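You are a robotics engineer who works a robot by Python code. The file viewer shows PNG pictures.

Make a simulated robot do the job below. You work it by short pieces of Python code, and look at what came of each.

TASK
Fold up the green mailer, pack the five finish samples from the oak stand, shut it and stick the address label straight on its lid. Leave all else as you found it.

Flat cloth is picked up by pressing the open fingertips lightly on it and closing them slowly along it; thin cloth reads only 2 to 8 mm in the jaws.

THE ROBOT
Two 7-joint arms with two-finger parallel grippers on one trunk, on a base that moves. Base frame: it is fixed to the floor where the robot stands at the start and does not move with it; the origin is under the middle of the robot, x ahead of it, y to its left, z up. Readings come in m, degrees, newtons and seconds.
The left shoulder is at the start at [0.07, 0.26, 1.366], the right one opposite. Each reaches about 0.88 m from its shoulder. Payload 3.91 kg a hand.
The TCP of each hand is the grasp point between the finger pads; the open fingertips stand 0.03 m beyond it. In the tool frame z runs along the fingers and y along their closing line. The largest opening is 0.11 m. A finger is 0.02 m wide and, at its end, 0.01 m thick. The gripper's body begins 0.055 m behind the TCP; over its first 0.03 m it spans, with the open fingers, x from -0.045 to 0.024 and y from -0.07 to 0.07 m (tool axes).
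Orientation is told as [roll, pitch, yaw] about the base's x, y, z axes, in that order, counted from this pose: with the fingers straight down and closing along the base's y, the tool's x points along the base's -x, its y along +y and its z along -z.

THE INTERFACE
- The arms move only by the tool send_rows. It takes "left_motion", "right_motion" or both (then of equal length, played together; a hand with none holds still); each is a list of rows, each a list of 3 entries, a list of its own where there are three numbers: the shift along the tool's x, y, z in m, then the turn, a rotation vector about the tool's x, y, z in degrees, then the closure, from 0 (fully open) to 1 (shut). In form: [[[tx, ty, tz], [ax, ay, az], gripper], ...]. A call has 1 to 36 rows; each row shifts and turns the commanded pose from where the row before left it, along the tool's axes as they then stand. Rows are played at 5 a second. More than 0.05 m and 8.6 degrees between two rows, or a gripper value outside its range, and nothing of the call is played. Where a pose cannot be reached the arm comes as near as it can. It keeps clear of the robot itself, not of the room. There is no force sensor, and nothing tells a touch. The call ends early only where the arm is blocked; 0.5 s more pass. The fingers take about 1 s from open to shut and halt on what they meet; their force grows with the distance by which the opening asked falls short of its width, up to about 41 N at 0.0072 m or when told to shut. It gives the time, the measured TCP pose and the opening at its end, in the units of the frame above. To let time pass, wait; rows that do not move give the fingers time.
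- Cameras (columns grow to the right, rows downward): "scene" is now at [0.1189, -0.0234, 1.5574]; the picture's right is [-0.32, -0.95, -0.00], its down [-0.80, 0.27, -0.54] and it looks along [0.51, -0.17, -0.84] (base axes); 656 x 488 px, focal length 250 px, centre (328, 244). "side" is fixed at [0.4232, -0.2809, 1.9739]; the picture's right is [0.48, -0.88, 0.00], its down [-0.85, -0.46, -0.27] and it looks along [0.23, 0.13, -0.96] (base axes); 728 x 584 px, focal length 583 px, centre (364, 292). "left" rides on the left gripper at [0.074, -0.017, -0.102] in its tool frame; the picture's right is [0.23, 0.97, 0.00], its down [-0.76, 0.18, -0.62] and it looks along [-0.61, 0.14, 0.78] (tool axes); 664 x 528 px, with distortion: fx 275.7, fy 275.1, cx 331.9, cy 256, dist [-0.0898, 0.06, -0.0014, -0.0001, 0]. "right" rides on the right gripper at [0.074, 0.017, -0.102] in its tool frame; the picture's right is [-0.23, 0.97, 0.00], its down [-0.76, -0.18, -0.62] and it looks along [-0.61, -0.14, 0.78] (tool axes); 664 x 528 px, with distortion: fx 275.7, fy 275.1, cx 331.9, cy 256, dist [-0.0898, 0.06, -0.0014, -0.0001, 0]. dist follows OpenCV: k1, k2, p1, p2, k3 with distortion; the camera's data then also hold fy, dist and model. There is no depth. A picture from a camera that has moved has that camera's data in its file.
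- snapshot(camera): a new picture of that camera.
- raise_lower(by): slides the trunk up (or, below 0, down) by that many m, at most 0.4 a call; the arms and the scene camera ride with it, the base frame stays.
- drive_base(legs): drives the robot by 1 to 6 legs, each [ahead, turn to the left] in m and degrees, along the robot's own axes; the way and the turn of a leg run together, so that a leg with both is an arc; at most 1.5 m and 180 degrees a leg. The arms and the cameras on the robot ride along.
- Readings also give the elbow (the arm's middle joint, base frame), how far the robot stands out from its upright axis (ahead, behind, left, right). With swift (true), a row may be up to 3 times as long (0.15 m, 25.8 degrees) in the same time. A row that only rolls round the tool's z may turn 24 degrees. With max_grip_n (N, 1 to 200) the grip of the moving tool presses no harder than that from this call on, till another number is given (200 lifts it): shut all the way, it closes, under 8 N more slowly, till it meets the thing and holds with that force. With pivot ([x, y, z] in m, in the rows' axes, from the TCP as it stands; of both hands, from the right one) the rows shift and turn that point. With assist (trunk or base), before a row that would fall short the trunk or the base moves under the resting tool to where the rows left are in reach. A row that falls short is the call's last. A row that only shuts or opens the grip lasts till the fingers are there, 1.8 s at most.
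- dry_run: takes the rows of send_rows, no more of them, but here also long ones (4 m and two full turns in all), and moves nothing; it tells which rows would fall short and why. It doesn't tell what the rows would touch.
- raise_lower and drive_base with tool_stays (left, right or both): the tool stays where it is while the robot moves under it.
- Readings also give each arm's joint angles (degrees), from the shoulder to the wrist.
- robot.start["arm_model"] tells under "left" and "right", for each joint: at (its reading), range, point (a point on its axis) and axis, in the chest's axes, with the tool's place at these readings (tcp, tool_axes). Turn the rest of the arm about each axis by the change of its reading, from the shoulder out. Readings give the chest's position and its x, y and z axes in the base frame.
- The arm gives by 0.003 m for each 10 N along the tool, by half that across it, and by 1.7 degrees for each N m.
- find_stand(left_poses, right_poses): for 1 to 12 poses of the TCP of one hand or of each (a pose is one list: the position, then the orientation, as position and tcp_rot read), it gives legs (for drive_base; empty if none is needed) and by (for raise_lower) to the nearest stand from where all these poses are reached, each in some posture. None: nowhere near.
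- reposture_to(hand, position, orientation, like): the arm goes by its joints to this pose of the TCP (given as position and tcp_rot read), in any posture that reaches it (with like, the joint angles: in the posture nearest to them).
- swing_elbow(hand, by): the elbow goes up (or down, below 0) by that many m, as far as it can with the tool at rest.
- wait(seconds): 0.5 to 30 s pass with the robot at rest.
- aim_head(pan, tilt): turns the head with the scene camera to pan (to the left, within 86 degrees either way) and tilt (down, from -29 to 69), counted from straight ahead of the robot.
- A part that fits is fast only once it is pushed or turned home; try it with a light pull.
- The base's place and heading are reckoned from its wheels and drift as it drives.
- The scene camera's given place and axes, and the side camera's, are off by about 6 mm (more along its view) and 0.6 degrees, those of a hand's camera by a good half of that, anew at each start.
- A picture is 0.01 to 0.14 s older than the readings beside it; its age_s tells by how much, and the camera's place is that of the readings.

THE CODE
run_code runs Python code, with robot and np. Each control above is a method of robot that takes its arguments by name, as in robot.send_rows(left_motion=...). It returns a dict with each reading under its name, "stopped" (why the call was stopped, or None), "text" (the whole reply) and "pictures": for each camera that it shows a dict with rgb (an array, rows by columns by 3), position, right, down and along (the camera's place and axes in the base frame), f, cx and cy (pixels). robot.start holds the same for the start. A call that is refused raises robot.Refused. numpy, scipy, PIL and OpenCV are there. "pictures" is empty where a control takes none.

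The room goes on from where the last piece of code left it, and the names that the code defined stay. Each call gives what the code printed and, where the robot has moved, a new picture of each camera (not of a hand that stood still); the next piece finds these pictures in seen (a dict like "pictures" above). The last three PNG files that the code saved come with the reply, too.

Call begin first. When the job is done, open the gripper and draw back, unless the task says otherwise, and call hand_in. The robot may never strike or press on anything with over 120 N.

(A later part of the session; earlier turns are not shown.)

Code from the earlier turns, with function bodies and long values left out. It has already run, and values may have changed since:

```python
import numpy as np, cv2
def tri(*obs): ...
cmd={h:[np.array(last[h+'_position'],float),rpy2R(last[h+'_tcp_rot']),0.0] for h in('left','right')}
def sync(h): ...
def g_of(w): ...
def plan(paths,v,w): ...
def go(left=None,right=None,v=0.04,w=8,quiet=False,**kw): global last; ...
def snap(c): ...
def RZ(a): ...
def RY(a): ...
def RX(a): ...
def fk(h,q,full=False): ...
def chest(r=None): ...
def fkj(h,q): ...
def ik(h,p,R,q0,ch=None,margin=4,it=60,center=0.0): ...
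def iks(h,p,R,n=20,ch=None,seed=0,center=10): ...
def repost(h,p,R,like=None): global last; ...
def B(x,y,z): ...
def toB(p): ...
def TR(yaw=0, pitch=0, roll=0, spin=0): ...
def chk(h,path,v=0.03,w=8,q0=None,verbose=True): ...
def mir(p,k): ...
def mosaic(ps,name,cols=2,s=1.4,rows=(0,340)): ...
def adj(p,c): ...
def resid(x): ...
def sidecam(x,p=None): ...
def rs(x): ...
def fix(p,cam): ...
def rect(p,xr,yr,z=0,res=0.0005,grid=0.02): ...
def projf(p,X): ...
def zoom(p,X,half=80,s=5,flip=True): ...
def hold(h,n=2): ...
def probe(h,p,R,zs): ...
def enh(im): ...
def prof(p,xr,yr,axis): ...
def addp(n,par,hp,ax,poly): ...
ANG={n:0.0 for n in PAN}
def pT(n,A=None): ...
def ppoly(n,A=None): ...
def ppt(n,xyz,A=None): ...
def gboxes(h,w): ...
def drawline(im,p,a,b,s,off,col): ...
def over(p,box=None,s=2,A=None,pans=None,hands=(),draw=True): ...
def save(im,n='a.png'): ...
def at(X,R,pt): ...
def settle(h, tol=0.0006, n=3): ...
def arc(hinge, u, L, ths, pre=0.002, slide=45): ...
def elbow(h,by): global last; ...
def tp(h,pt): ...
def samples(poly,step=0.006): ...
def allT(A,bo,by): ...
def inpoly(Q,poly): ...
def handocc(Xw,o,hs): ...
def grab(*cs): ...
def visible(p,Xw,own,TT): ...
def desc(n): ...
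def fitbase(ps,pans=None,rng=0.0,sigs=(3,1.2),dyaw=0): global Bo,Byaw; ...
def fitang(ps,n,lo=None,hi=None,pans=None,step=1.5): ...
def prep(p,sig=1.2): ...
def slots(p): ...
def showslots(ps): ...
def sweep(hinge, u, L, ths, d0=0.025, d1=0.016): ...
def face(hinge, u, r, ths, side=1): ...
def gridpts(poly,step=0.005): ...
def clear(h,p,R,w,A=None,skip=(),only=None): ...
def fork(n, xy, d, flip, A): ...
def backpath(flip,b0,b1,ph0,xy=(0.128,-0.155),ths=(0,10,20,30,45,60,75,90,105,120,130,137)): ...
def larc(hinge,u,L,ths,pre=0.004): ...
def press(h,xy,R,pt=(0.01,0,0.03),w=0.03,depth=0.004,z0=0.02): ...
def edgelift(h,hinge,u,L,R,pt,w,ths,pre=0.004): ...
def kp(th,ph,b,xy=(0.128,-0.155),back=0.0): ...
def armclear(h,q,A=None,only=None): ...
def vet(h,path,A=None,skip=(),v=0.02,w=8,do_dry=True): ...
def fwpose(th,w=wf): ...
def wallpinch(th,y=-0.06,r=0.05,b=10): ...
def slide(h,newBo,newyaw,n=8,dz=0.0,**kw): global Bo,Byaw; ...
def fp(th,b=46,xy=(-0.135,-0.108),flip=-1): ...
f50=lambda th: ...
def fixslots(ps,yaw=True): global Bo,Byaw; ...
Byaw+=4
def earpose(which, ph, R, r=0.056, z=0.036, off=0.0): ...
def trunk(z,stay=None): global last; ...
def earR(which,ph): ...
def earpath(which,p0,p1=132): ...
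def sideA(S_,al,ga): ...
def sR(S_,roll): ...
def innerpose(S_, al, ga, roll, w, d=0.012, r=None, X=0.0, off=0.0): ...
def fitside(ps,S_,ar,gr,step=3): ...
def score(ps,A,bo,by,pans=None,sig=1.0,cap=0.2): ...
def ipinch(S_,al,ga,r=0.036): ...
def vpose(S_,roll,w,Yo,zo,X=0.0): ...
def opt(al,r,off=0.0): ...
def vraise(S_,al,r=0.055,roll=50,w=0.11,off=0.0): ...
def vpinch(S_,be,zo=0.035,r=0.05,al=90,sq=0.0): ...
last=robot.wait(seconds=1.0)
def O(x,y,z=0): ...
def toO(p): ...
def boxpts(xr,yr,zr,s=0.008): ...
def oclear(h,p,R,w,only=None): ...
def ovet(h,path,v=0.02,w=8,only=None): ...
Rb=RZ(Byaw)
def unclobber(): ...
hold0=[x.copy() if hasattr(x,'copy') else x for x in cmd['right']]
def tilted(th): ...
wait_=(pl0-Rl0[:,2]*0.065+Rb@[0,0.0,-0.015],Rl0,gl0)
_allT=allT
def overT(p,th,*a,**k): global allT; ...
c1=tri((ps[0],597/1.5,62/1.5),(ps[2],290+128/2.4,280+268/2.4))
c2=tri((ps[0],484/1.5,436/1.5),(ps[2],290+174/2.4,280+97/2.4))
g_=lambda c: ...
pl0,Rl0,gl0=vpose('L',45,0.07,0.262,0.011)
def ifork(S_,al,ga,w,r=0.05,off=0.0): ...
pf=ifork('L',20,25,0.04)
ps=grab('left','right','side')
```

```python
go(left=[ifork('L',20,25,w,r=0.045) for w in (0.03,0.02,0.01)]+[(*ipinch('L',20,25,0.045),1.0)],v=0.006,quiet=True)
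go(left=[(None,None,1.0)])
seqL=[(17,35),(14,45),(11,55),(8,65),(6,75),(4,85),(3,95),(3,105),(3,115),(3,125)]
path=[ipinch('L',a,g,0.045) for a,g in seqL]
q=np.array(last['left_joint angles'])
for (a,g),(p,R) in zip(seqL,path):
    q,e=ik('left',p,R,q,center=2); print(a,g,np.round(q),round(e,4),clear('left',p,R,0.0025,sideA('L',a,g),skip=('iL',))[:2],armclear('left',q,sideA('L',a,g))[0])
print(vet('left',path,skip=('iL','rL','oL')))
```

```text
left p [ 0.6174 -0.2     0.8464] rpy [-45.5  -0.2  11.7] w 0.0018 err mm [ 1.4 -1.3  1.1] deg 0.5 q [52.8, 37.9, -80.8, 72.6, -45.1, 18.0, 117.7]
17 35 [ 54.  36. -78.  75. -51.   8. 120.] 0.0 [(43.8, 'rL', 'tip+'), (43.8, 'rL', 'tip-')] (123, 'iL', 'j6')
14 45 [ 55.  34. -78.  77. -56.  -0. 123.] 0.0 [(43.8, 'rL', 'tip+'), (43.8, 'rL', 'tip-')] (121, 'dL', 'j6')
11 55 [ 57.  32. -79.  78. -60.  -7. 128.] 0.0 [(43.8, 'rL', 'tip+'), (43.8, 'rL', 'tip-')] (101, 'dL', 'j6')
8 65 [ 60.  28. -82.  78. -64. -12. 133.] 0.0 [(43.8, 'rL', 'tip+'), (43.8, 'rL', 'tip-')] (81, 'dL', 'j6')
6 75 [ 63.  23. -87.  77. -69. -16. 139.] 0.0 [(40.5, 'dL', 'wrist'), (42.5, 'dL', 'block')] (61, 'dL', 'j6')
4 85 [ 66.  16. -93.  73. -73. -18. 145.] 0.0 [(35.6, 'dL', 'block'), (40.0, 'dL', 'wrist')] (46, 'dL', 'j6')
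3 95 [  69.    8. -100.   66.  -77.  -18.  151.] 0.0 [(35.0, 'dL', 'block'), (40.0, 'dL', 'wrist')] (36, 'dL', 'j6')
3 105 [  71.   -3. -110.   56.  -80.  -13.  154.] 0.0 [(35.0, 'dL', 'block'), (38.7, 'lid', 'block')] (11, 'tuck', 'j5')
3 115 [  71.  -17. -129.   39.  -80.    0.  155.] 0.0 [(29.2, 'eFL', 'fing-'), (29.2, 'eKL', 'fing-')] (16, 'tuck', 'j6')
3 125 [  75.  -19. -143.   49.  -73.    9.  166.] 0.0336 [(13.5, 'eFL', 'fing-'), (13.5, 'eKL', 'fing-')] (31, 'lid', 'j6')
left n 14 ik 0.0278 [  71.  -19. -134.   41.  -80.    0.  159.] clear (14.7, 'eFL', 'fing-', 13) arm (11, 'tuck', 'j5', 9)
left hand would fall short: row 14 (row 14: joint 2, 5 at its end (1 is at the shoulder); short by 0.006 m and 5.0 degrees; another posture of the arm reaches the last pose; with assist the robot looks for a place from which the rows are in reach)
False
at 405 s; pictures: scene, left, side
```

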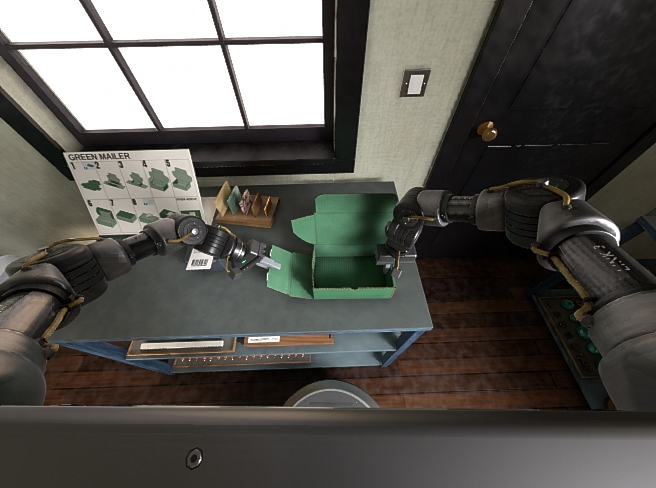

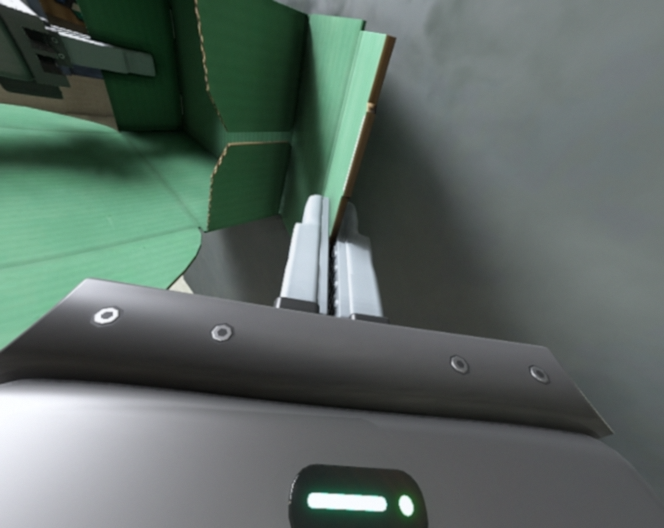

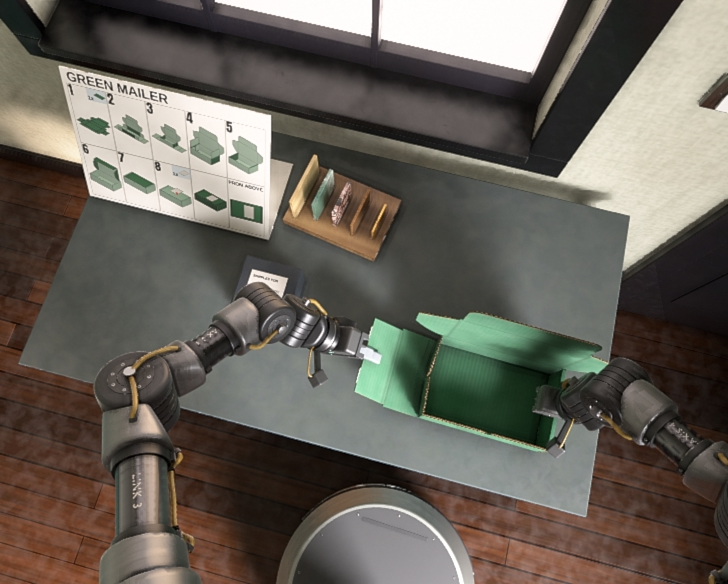

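```python
go(left=path[:6],v=0.015)
rel=[ifork('L',4,85,w,r=0.045+0.02*t) for w,t in ((0.012,0),(0.02,0.3),(0.03,0.8))]
spec=[(90,0.03),(100,0.028),(110,0.026),(120,0.024),(130,0.022)]
sw=[innerpose('L',1,g,14,w,d=0.014) for g,w in spec]
print([clear('left',p,R,w,sideA('L',1,g),skip=('iL',))[0] for (p,R,_),(g,w) in zip(sw,spec)])
print(vet('left',rel+sw,A=sideA('L',1,130),skip=('iL',)))
go(left=rel,v=0.008,quiet=True); go(left=sw,v=0.009)
p1=grab('left'); fitside([p1],'L',(0,24),(90,140)); i0=over(p1,(130,0,560,330),2)
go(left=[innerpose('L',1,g,14,w,d=0.014) for g,w in((118,0.025),(105,0.028),(90,0.035),(75,0.05),(62,0.06))],v=0.012)
ps=grab('left','right','side')
fitbase(ps,['F','K','lid','tuck','dR','dL','oR','rR','eFL','eKL'])
al,ga=fitside(ps,'L',(0,18),(55,95),2)
save(np.hstack([i0,over(ps[0],(130,0,560,330),2)]),'c.png'); save(over(ps[2],(290,280,728,520),2.4),'b.png')
```

```text
left p [ 0.6277 -0.2456  0.851 ] rpy [-1.3 -0.1 11.7] w 0.0018 err mm [1.9 0.3 4. ] deg 0.3 q [67.1, 16.9, -93.5, 73.9, -72.7, -17.6, 145.9]
[(36.6, 'dL', 'block'), (35.1, 'dL', 'block'), (28.0, 'eFL', 'tip-'), (18.4, 'eFL', 'tip-'), (9.5, 'eFL', 'tip-')]
left n 9 ik 0.0 [ 63.  18. -88.  75. -65. -14. 141.] clear (9.5, 'eFL', 'tip-', 8) arm (43, 'dL', 'j6', 8)
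every row is in reach
True
left p [ 0.6352 -0.2853  0.8539] rpy [-12.   -0.3  11.8] w 0.0264 err mm [-0.1  6.6  4.5] deg 2.0 q [64.8, 17.9, -89.7, 75.1, -65.7, -14.2, 142.5]
side L alpha,gamma [  8.5 120.7] score 38.1
left p [ 0.6239 -0.2341  0.8593] rpy [-14.4  -0.1  11.7] w 0.06 err mm [0.3 1.2 1.8] deg 0.4 q [64.6, 26.2, -89.2, 80.3, -63.6, -11.4, 139.1]
base moved mm [-0.4  0.4] deg 0.56 -> [ 0.6682 -0.4523  0.7603] 12.28
side L alpha,gamma [ 4.8 65.5] score 90.9
at 413 s; pictures: scene, left, side, c.png, b.png
```

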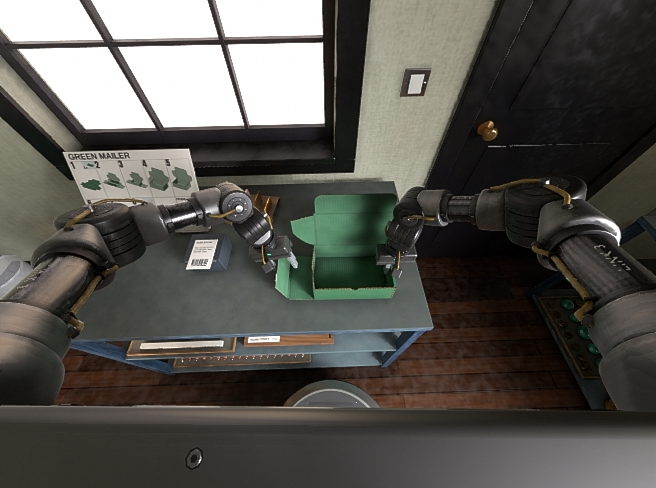

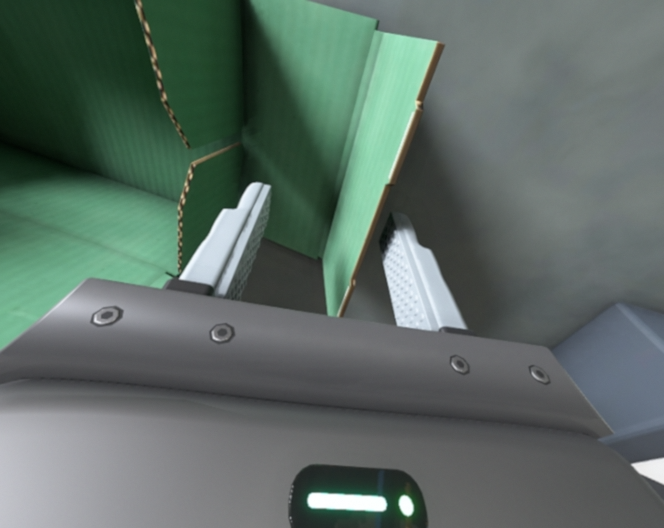

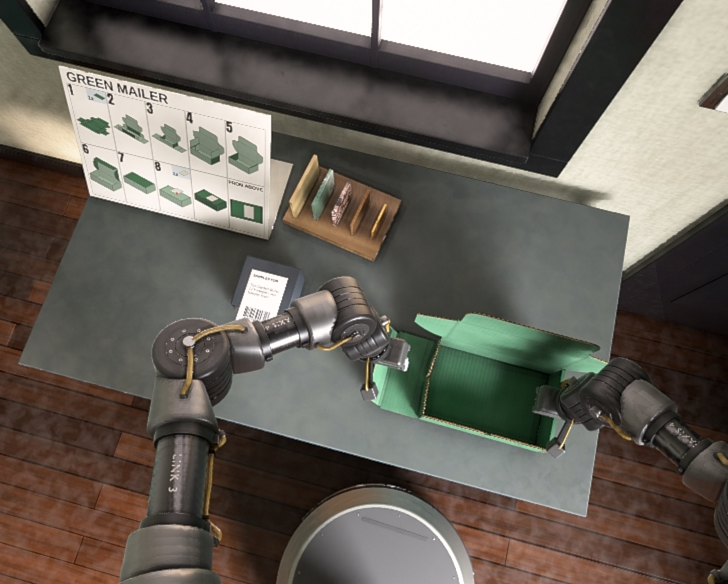

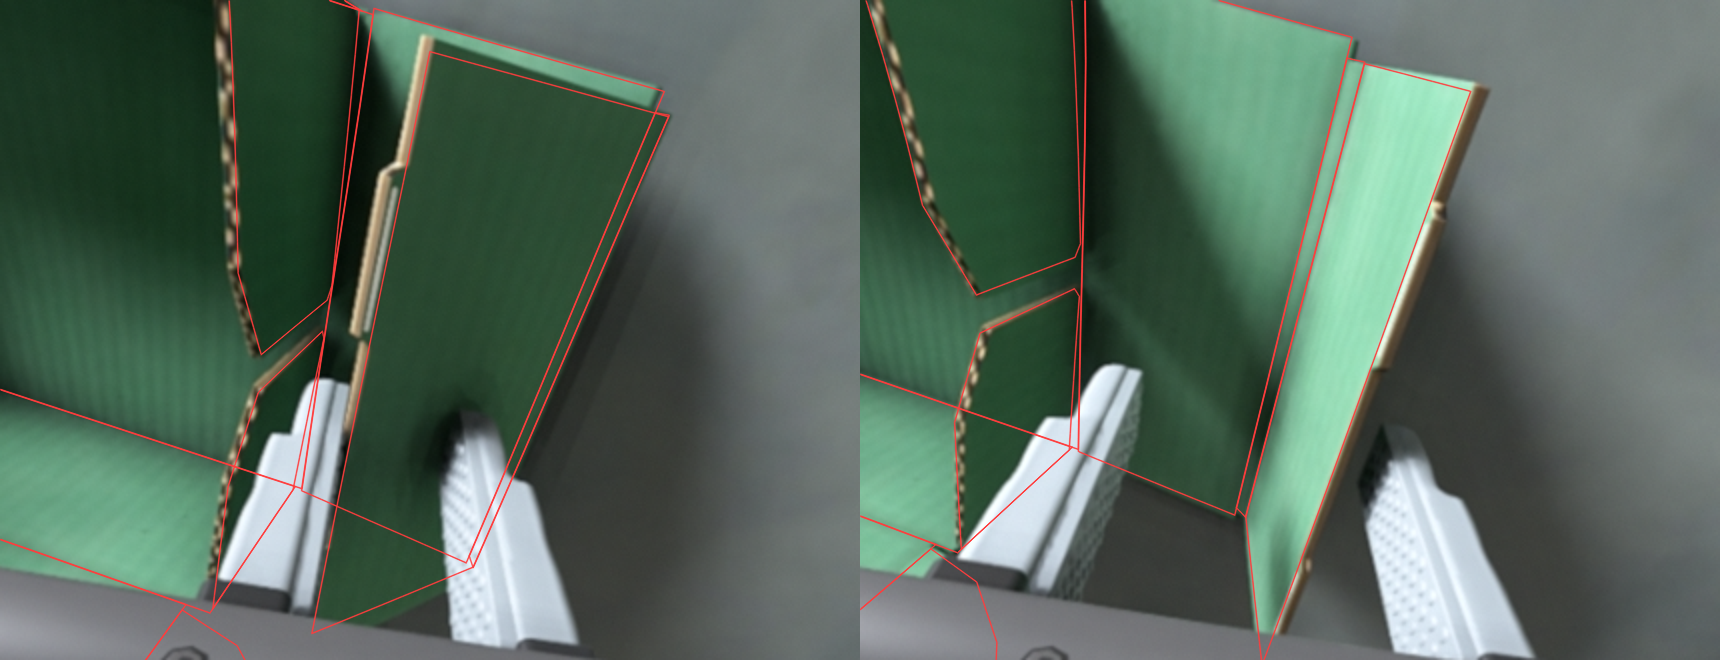

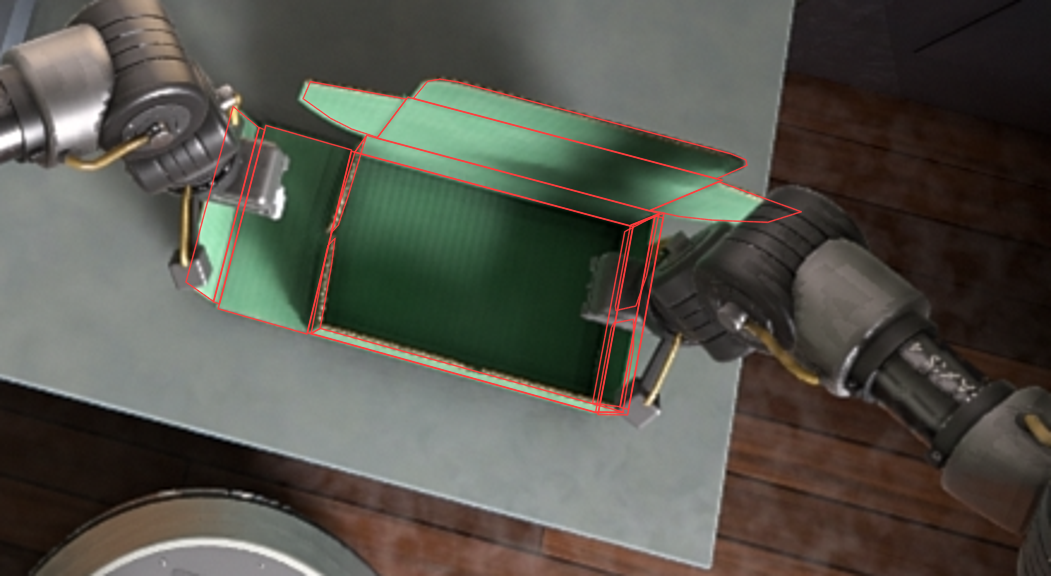

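```python
p,R=ipinch('L',al,ga,0.04)
lift=[(al+(58-al)*t, ga+(42-ga)*t) for t in np.arange(1,9)/8]
path=[ipinch('L',*x,0.04) for x in lift]; back=[ipinch('L',*x,0.04) for x in [(50,46),(42,50),(35,54)]]
ok=vet('left',[(p,R,g_of(0.03))]+path+back,A=sideA('L',58,42),skip=('iL','rL','oL'))
if ok:
    go(left=[(p,R,g_of(0.03))],v=0.02,quiet=True); go(left=[(None,None,1.0)])
    go(left=path,v=0.02); go(left=back,v=0.02); go(left=[(None,None,g_of(0.05))],quiet=True)
    ANG.update(sideA('L',30,55))
    ps=grab('left','right','side')
    fitbase(ps,['F','K','lid','tuck','dR','dL','oR','rR','eFL','eKL'])
    al,ga=fitside(ps,'L',(18,40),(42,70),2)
    save(over(ps[0],(130,0,560,330),2),'c.png'); save(over(ps[2],(290,280,728,520),2.4),'b.png')
```

```text
left n 13 ik 0.0 [  75.   15. -103.   80.  -70.  -11.  156.] clear (19.4, 'iL', 'body', 3) arm (23, 'tuck', 'j6', 9)
every row is in reach
left p [ 0.6191 -0.2229  0.8385] rpy [-19.7   0.   12.2] w 0.0021 err mm [0.6 0.8 0.3] deg 0.1 q [61.0, 29.5, -87.8, 78.8, -57.7, -7.9, 133.1]
left p [ 0.6357 -0.2983  0.9072] rpy [ 9.6 -0.  12.4] w 0.0022 err mm [0.9 0.3 3. ] deg 0.4 q [79.7, 2.0, -108.9, 71.9, -77.9, -6.7, 163.5]
left p [ 0.6279 -0.2608  0.8829] rpy [-1.6 -0.1 12.1] w 0.0022 err mm [1.2 0.6 0. ] deg 0.6 q [76.5, 15.0, -105.9, 80.3, -67.3, -9.1, 156.6]
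base moved mm [ 0.7 -0.9] deg -0.21 -> [ 0.6691 -0.453   0.7603] 12.07
side L alpha,gamma [27.8 55.3] score 57.2
at 419 s; pictures: scene, left, side, c.png, b.png
```

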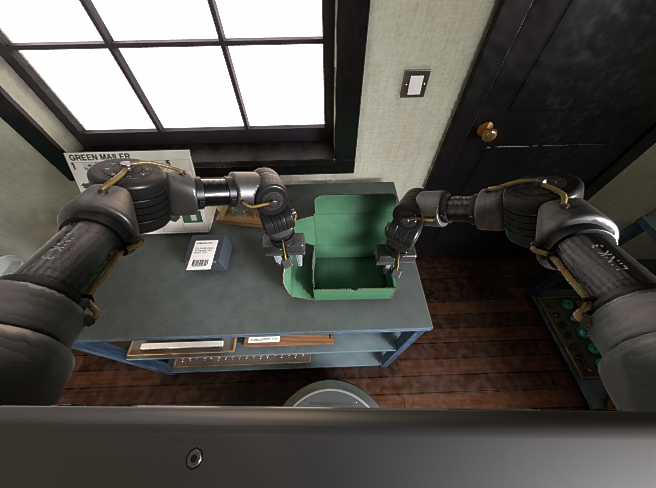

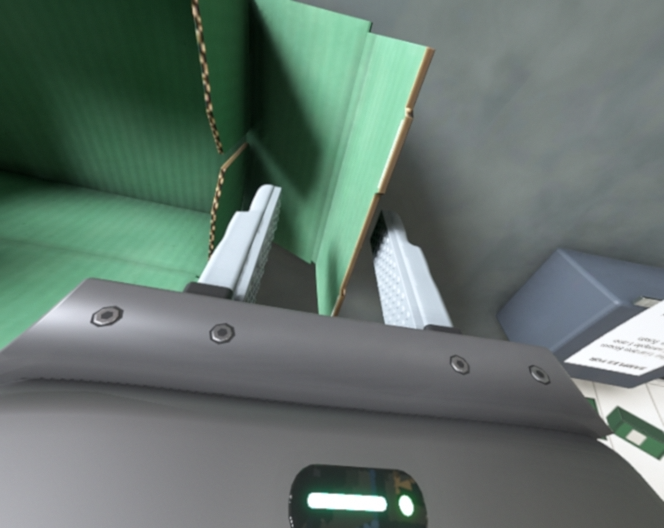

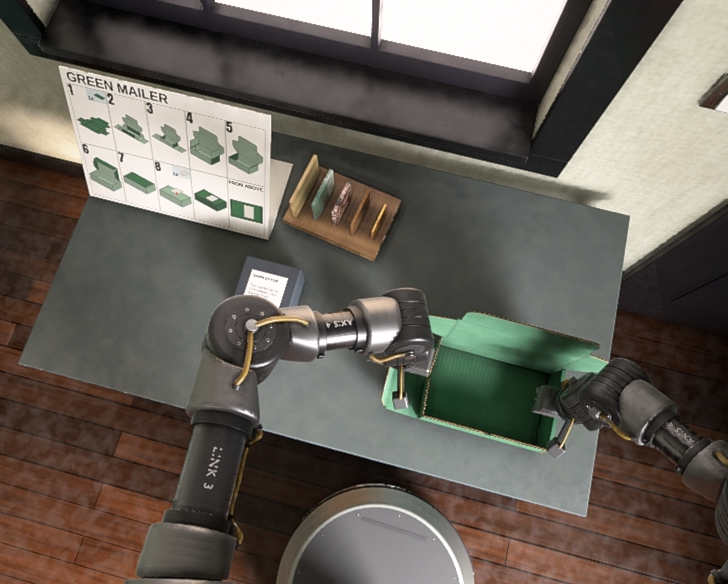

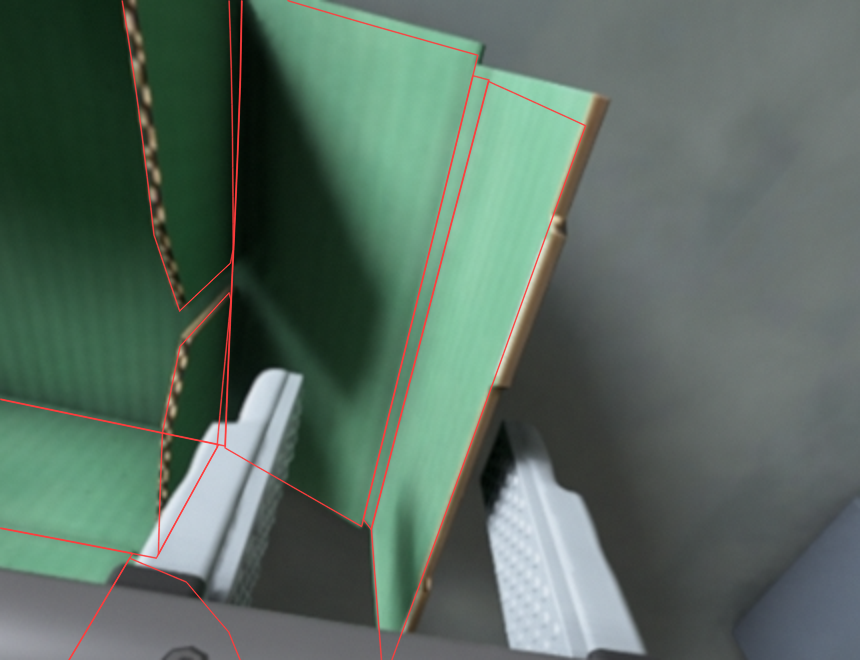

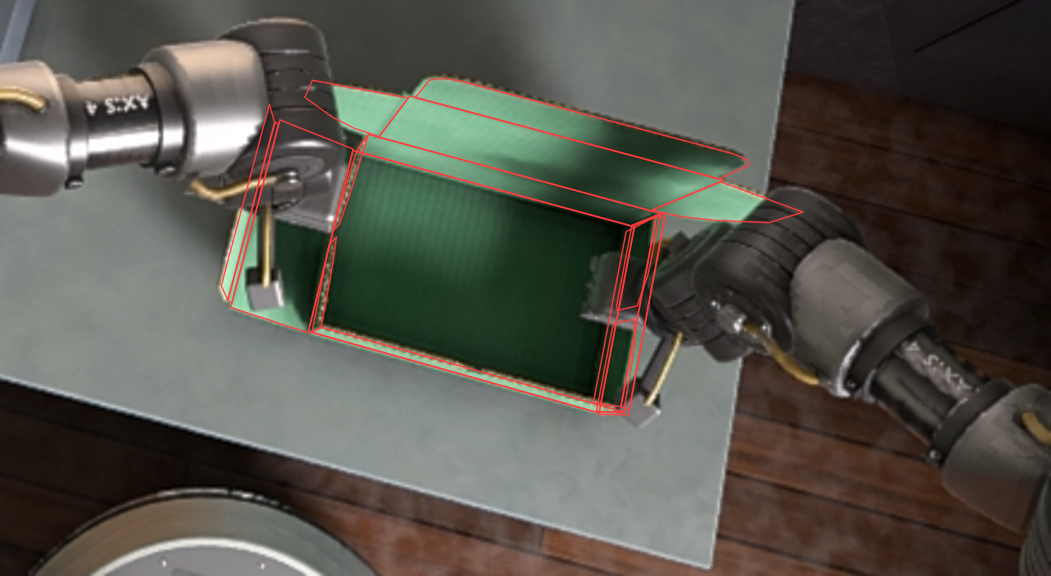

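```python
al,ga=28,53; ANG.update(sideA('L',al,ga))
p0,R0_=cmd['left'][:2]
pa,Ra,_=vraise('L',al,r=0.062,roll=54,off=0.011)
path=[(p0+[0,0,0.06],R0_,g_of(0.08)),(pa-Ra[:,2]*0.07+np.array([0,0,0.045]),Ra,0.0),(pa-Ra[:,2]*0.045+[0,0,0.005],Ra,0.0),(pa,Ra,0.0)]
print(vet('left',path)); ovet('left',path)
for a,r_ in ((28,.062),(36,.062),(45,.06),(55,.058),(65,.057),(75,.056),(85,.056),(90,.056)):
    p,R,g=vraise('L',a,r=r_,roll=54); print(a,clear('left',p,R,0.11,sideA('L',a,ga))[:5])
for be,zo in [(37,.056),(30,.056)]: print(vpinch('L',be,zo))
```

```text
left n 16 ik 0.0 [ 48.  30. -77.  68. -41.  20. 117.] clear (4.4, 'iL', 'block', 15) arm (64, 'tuck', 'j6', 0)
every row is in reach
True
obstacles (98.4, 'disp', 'wrist', 15)
28 [(-2.4, 'oL', 'tip+'), (-2.4, 'rL', 'tip+'), (-0.2, 'iL', 'tip+'), (2.4, 'iL', 'fing+'), (2.4, 'rL', 'fing+')]
36 [(-0.0, 'oL', 'tip+'), (-0.0, 'rL', 'tip+'), (3.0, 'iL', 'tip+'), (4.6, 'iL', 'fing+'), (4.6, 'rL', 'fing+')]
45 [(-0.0, 'oL', 'tip+'), (3.0, 'rL', 'tip+'), (6.9, 'iL', 'tip+'), (7.1, 'rL', 'fing+'), (7.4, 'iL', 'fing+')]
55 [(0.6, 'oL', 'tip+'), (6.8, 'rL', 'tip+'), (9.8, 'oL', 'fing+'), (9.8, 'rL', 'fing+'), (11.6, 'iL', 'tip+')]
65 [(1.1, 'oL', 'tip+'), (10.5, 'rL', 'tip+'), (13.2, 'oL', 'fing+'), (13.2, 'rL', 'fing+'), (15.2, 'iL', 'fing-')]
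75 [(0.4, 'oL', 'tip+'), (10.3, 'iL', 'tip-'), (13.6, 'eFL', 'tip+'), (13.6, 'eKL', 'tip+'), (13.9, 'iL', 'fing-')]
85 [(0.4, 'oL', 'tip+'), (4.4, 'eFL', 'tip+'), (4.4, 'eKL', 'tip+'), (8.8, 'iL', 'tip-'), (16.9, 'rL', 'tip+')]
90 [(0.3, 'eFL', 'tip+'), (0.3, 'eKL', 'tip+'), (0.3, 'oL', 'tip+'), (12.4, 'iL', 'tip-'), (18.1, 'rL', 'tip+')]
(np.float64(54.71702036219676), np.float64(0.07524673029268687), np.float64(0.12755), np.float64(0.056))
(np.float64(49.909919232570786), np.float64(0.07348900202288101), np.float64(0.12755), np.float64(0.056))
at 419 s; pictures: scene, side
```

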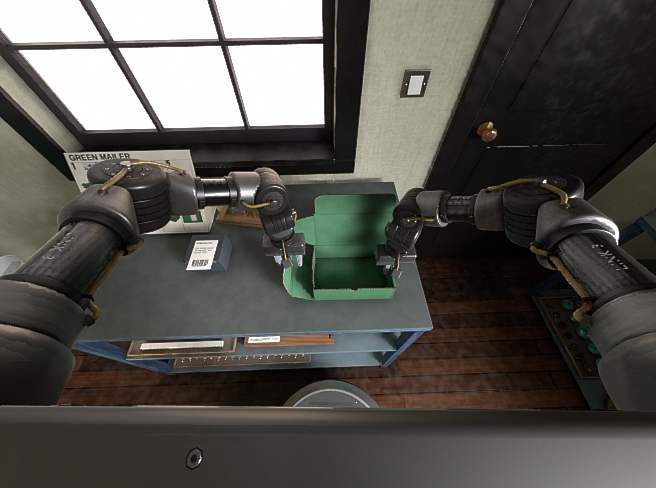

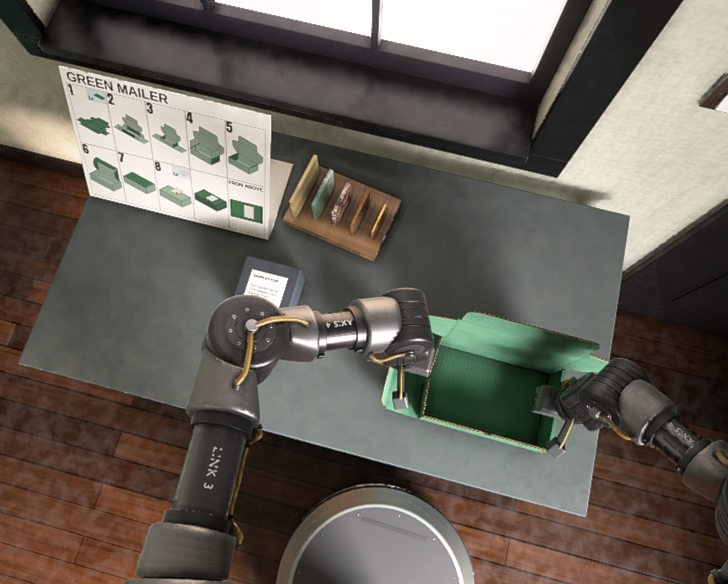

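```python
go(left=path,v=0.03)
p1=grab('left'); i0=over(p1,(100,0,600,330),1.7)
path=[vraise('L',a,r=r_,roll=54) for a,r_ in ((28,.062),(36,.062),(45,.06),(55,.058),(65,.057),(75,.056),(84,.056))]
print(vet('left',path,skip=('oL','rL','iL')))
go(left=path,v=0.015)
ANG.update(sideA('L',83,ga))
ps=grab('left','right','side')
save(over(ps[2],(290,280,728,520),2.4),'b.png')
save(np.hstack([i0,over(ps[0],(100,0,600,330),1.7)]),'c.png')
```

```text
left p [ 0.6334 -0.2795  0.8434] rpy [-54.3  -0.2  11.7] w 0.1101 err mm [ 1.6 -1.3  1.4] deg 0.5 q [55.1, 31.3, -92.3, 71.2, -28.2, 23.9, 126.8]
left n 7 ik 0.0 [ 52.  28. -78.  76. -40.  13. 126.] clear (-15.6, 'iL', 'body', 6) arm (62, 'dL', 'j6', 6)
every row is in reach
True
left p [ 0.6447 -0.3303  0.8829] rpy [-54.   -0.2  11.9] w 0.1101 err mm [1.8 0.2 3.7] deg 0.3 q [56.9, 28.8, -89.1, 77.8, -31.0, 16.0, 132.1]
at 423 s; pictures: scene, left, side, b.png, c.png
```

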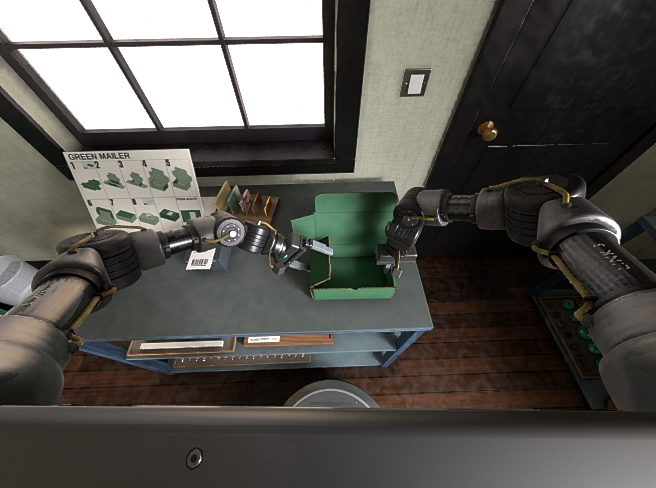

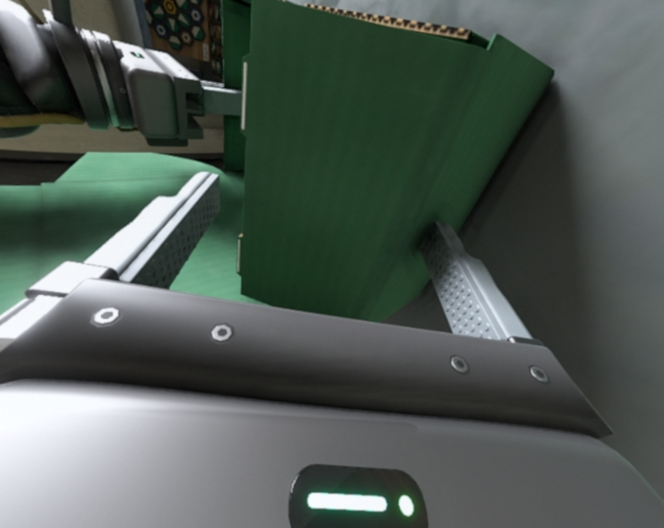

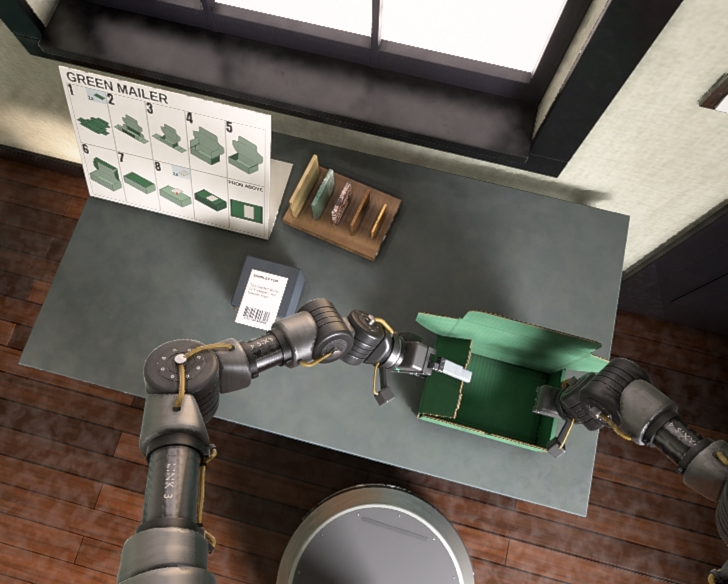

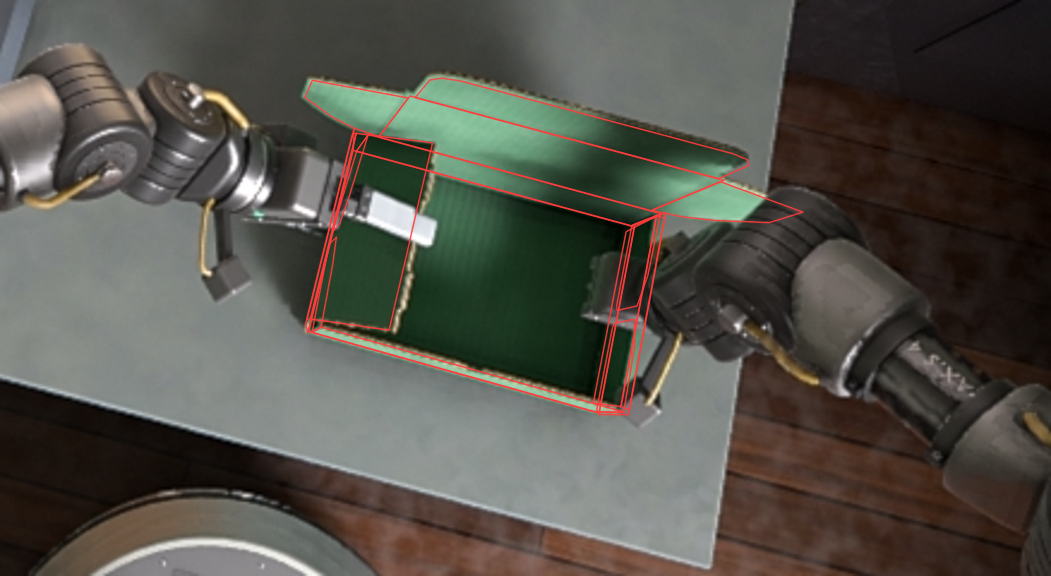

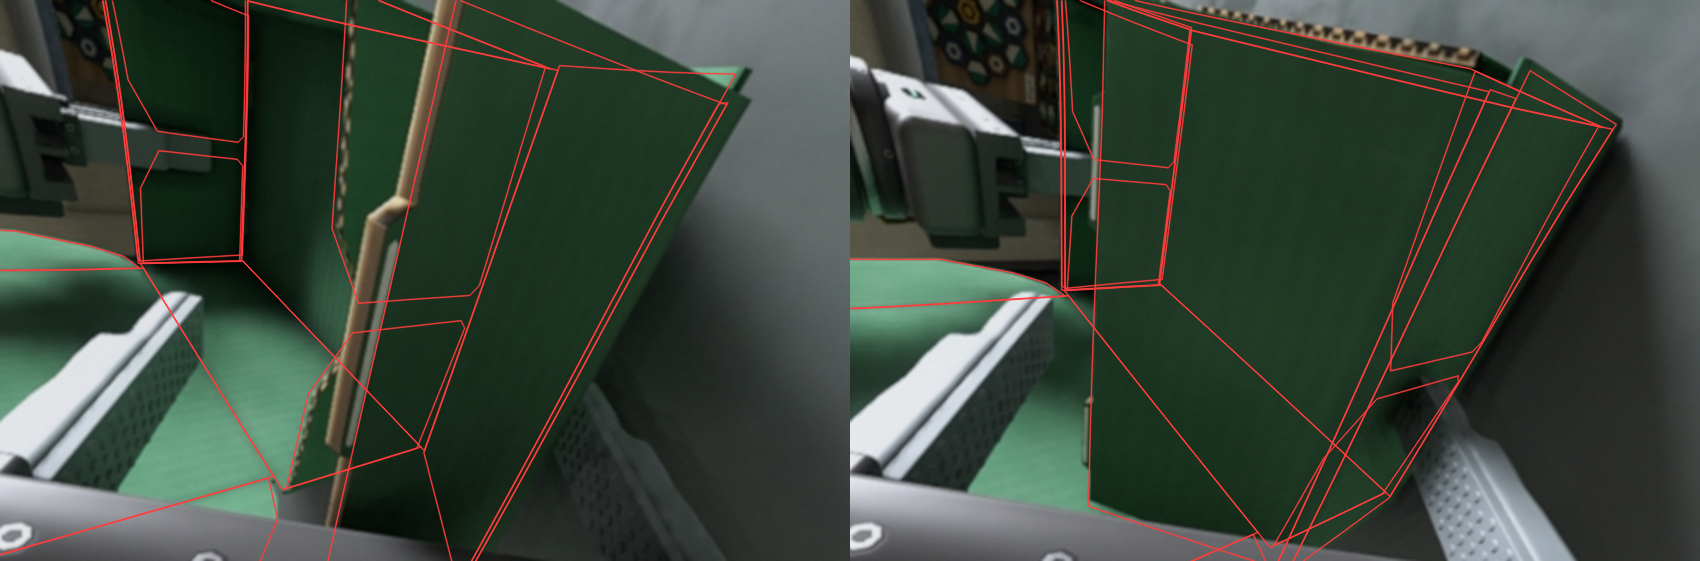

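```python
seq=[(37,.056),(30,.055),(22,.053),(15,.05),(7,.046),(0,.042),(-8,.039),(-15,.036),(-23,.034),(-30,.032),(-38,.03),(-45,.029),(-53,.028),(-60,.028)]
path=[vraise('L',89,r=0.056,roll=54)]+[vpose('L',54,w,*opt(89,0.055)) for w in (0.10,0.09,0.082)]+[vpose('L',*vpinch('L',be,zo)) for be,zo in seq]
ok=vet('left',path,A=sideA('L',90,150),skip=('oL','rL','iL','eFL','eKL'))
if ok:
    go(left=path,v=0.012,w=6)
    ANG.update(sideA('L',90,150)); ANG['eFL']=ANG['eKL']=90
    ps=grab('left','right','side')
    save(over(ps[2],(290,280,728,520),2.4),'b.png')
    save(over(ps[0],(100,0,600,330),2),'c.png')
    w=last['left_gripper_width']; print('outer tip',tp('left',(0,w/2,0.03)),'inner',tp('left',(0,-w/2,0.03)))
```

```text
left n 18 ik 0.0 [ 56.  13. -79.  66. -63. -18. 132.] clear (24.1, 'base', 'tip+', 16) arm (23, 'dL', 'j6', 15)
every row is in reach
left p [ 0.6458 -0.3346  0.8235] rpy [-18.4  -0.3  12. ] w 0.0357 err mm [1.8 1.  1.1] deg 0.3 q [66.1, 12.9, -101.4, 70.1, -50.5, -6.1, 144.5]
outer tip [0.0021 0.1282 0.0291] inner [0.002  0.0943 0.0404]
at 428 s; pictures: scene, left, side, b.png, c.png
```

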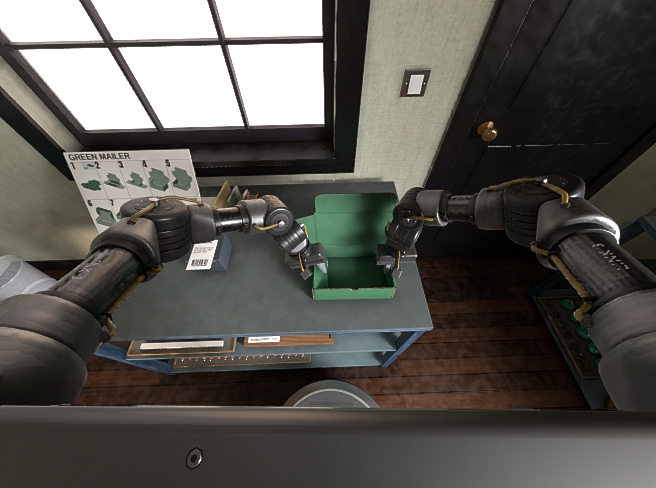

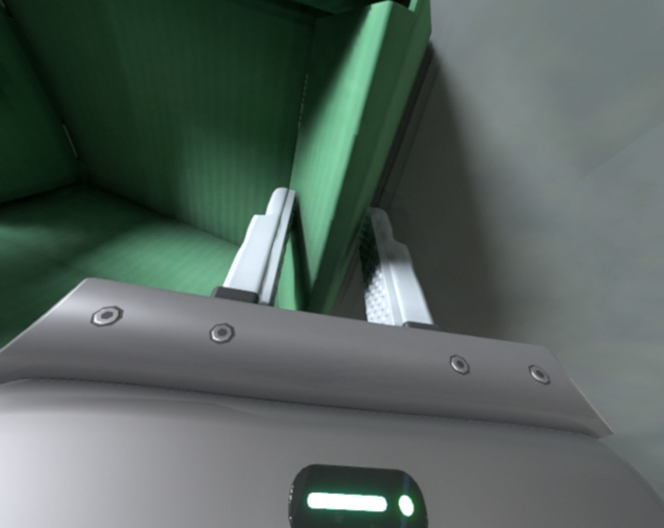

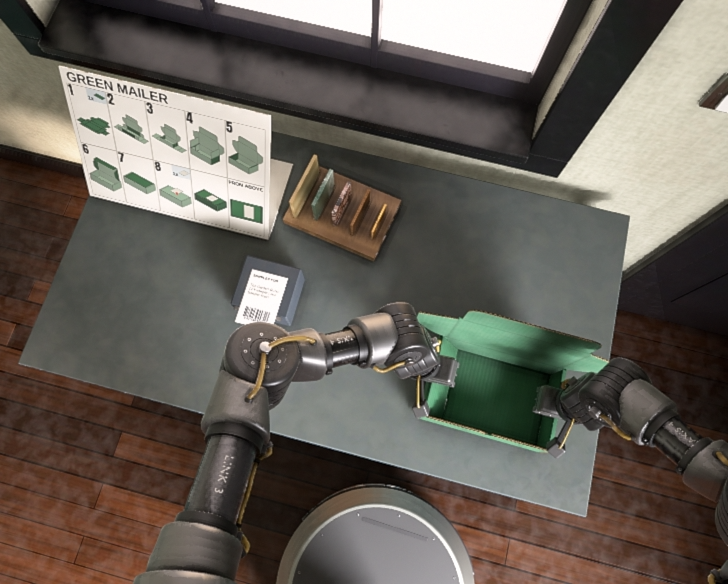

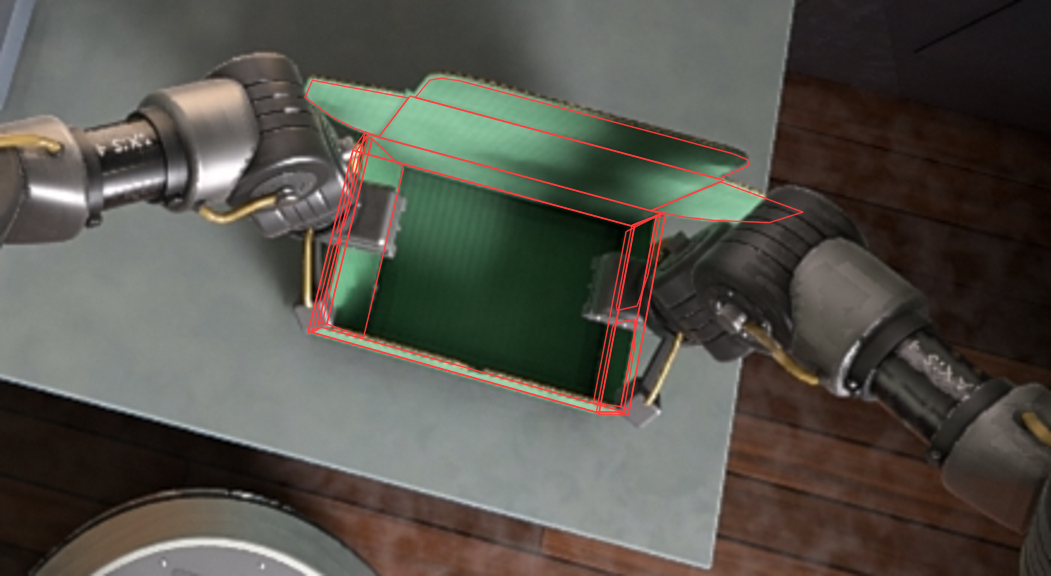

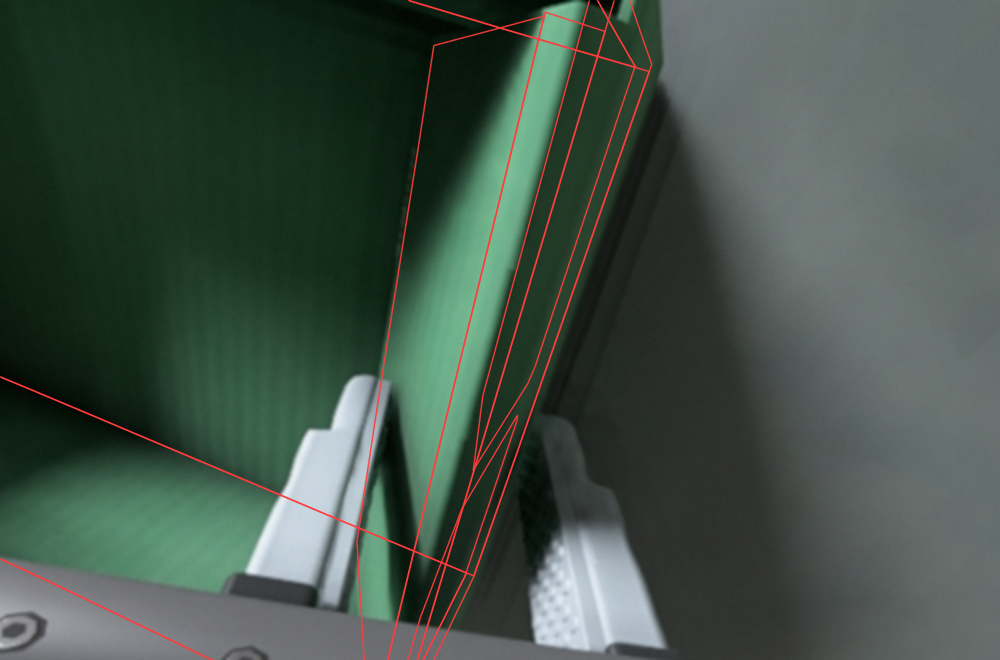

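```python
spec=[(14,0.029,0.030),(10,0.023,0.032),(7,0.018,0.034),(4,0.0135,0.0355)]
path=[vpose('L',r_,w,0.1272,z) for r_,w,z in spec]
fin=[(*vpose('L',2,0.0105,0.1272,0.0362)[:2],1.0),(*vpose('L',0,0.0085,0.1272,0.0362)[:2],1.0)]
ok=vet('left',path+fin,A=sideA('L',90,180),skip=('oL','rL','iL','eFL','eKL'))
if ok:
    go(left=path,v=0.004,w=2.5)
    w=last['left_gripper_width']; print('outer tip',tp('left',(0,w/2,0.03)),'inner',tp('left',(0,-w/2,0.03)))
    go(left=[(None,None,1.0)])
    w=last['left_gripper_width']
    if w<0.016: go(left=fin,v=0.003,w=1)
    w=last['left_gripper_width']; print('outer tip',tp('left',(0,w/2,0.03)),'inner',tp('left',(0,-w/2,0.03)))
    ANG.update(sideA('L',90,180))
    ps=grab('left','right','side')
    save(over(ps[0],(150,0,500,330),3,draw=False),'c.png')
```

```text
left n 6 ik 0.0 [ 65.   2. -94.  58. -72. -19. 145.] clear (26.9, 'base', 'tip+', 0) arm (12, 'tuck', 'j5', 5)
every row is in reach
left p [ 0.647  -0.3368  0.8292] rpy [-3.3 -0.2 12. ] w 0.0272 err mm [ 3.5 -3.6  3. ] deg 0.7 q [69.3, 3.4, -104.8, 63.1, -63.4, -10.0, 151.0]
outer tip [0.0028 0.1301 0.0382] inner [0.0027 0.103  0.0397]
left p [ 0.6449 -0.3315  0.8283] rpy [-3.1 -0.3 12.2] w 0.0101 err mm [1.4 1.7 2.1] deg 1.0 q [69.3, 3.7, -104.8, 63.3, -63.6, -10.1, 150.9]
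left p [ 0.644  -0.332   0.8286] rpy [-0.  -0.3 12.2] w 0.0082 err mm [0.6 0.8 2.1] deg 0.3 q [69.6, 1.2, -105.8, 60.6, -66.1, -10.3, 151.7]
outer tip [0.0009 0.1277 0.0383] inner [0.0009 0.1195 0.0383]
at 432 s; pictures: scene, left, side, c.png
```

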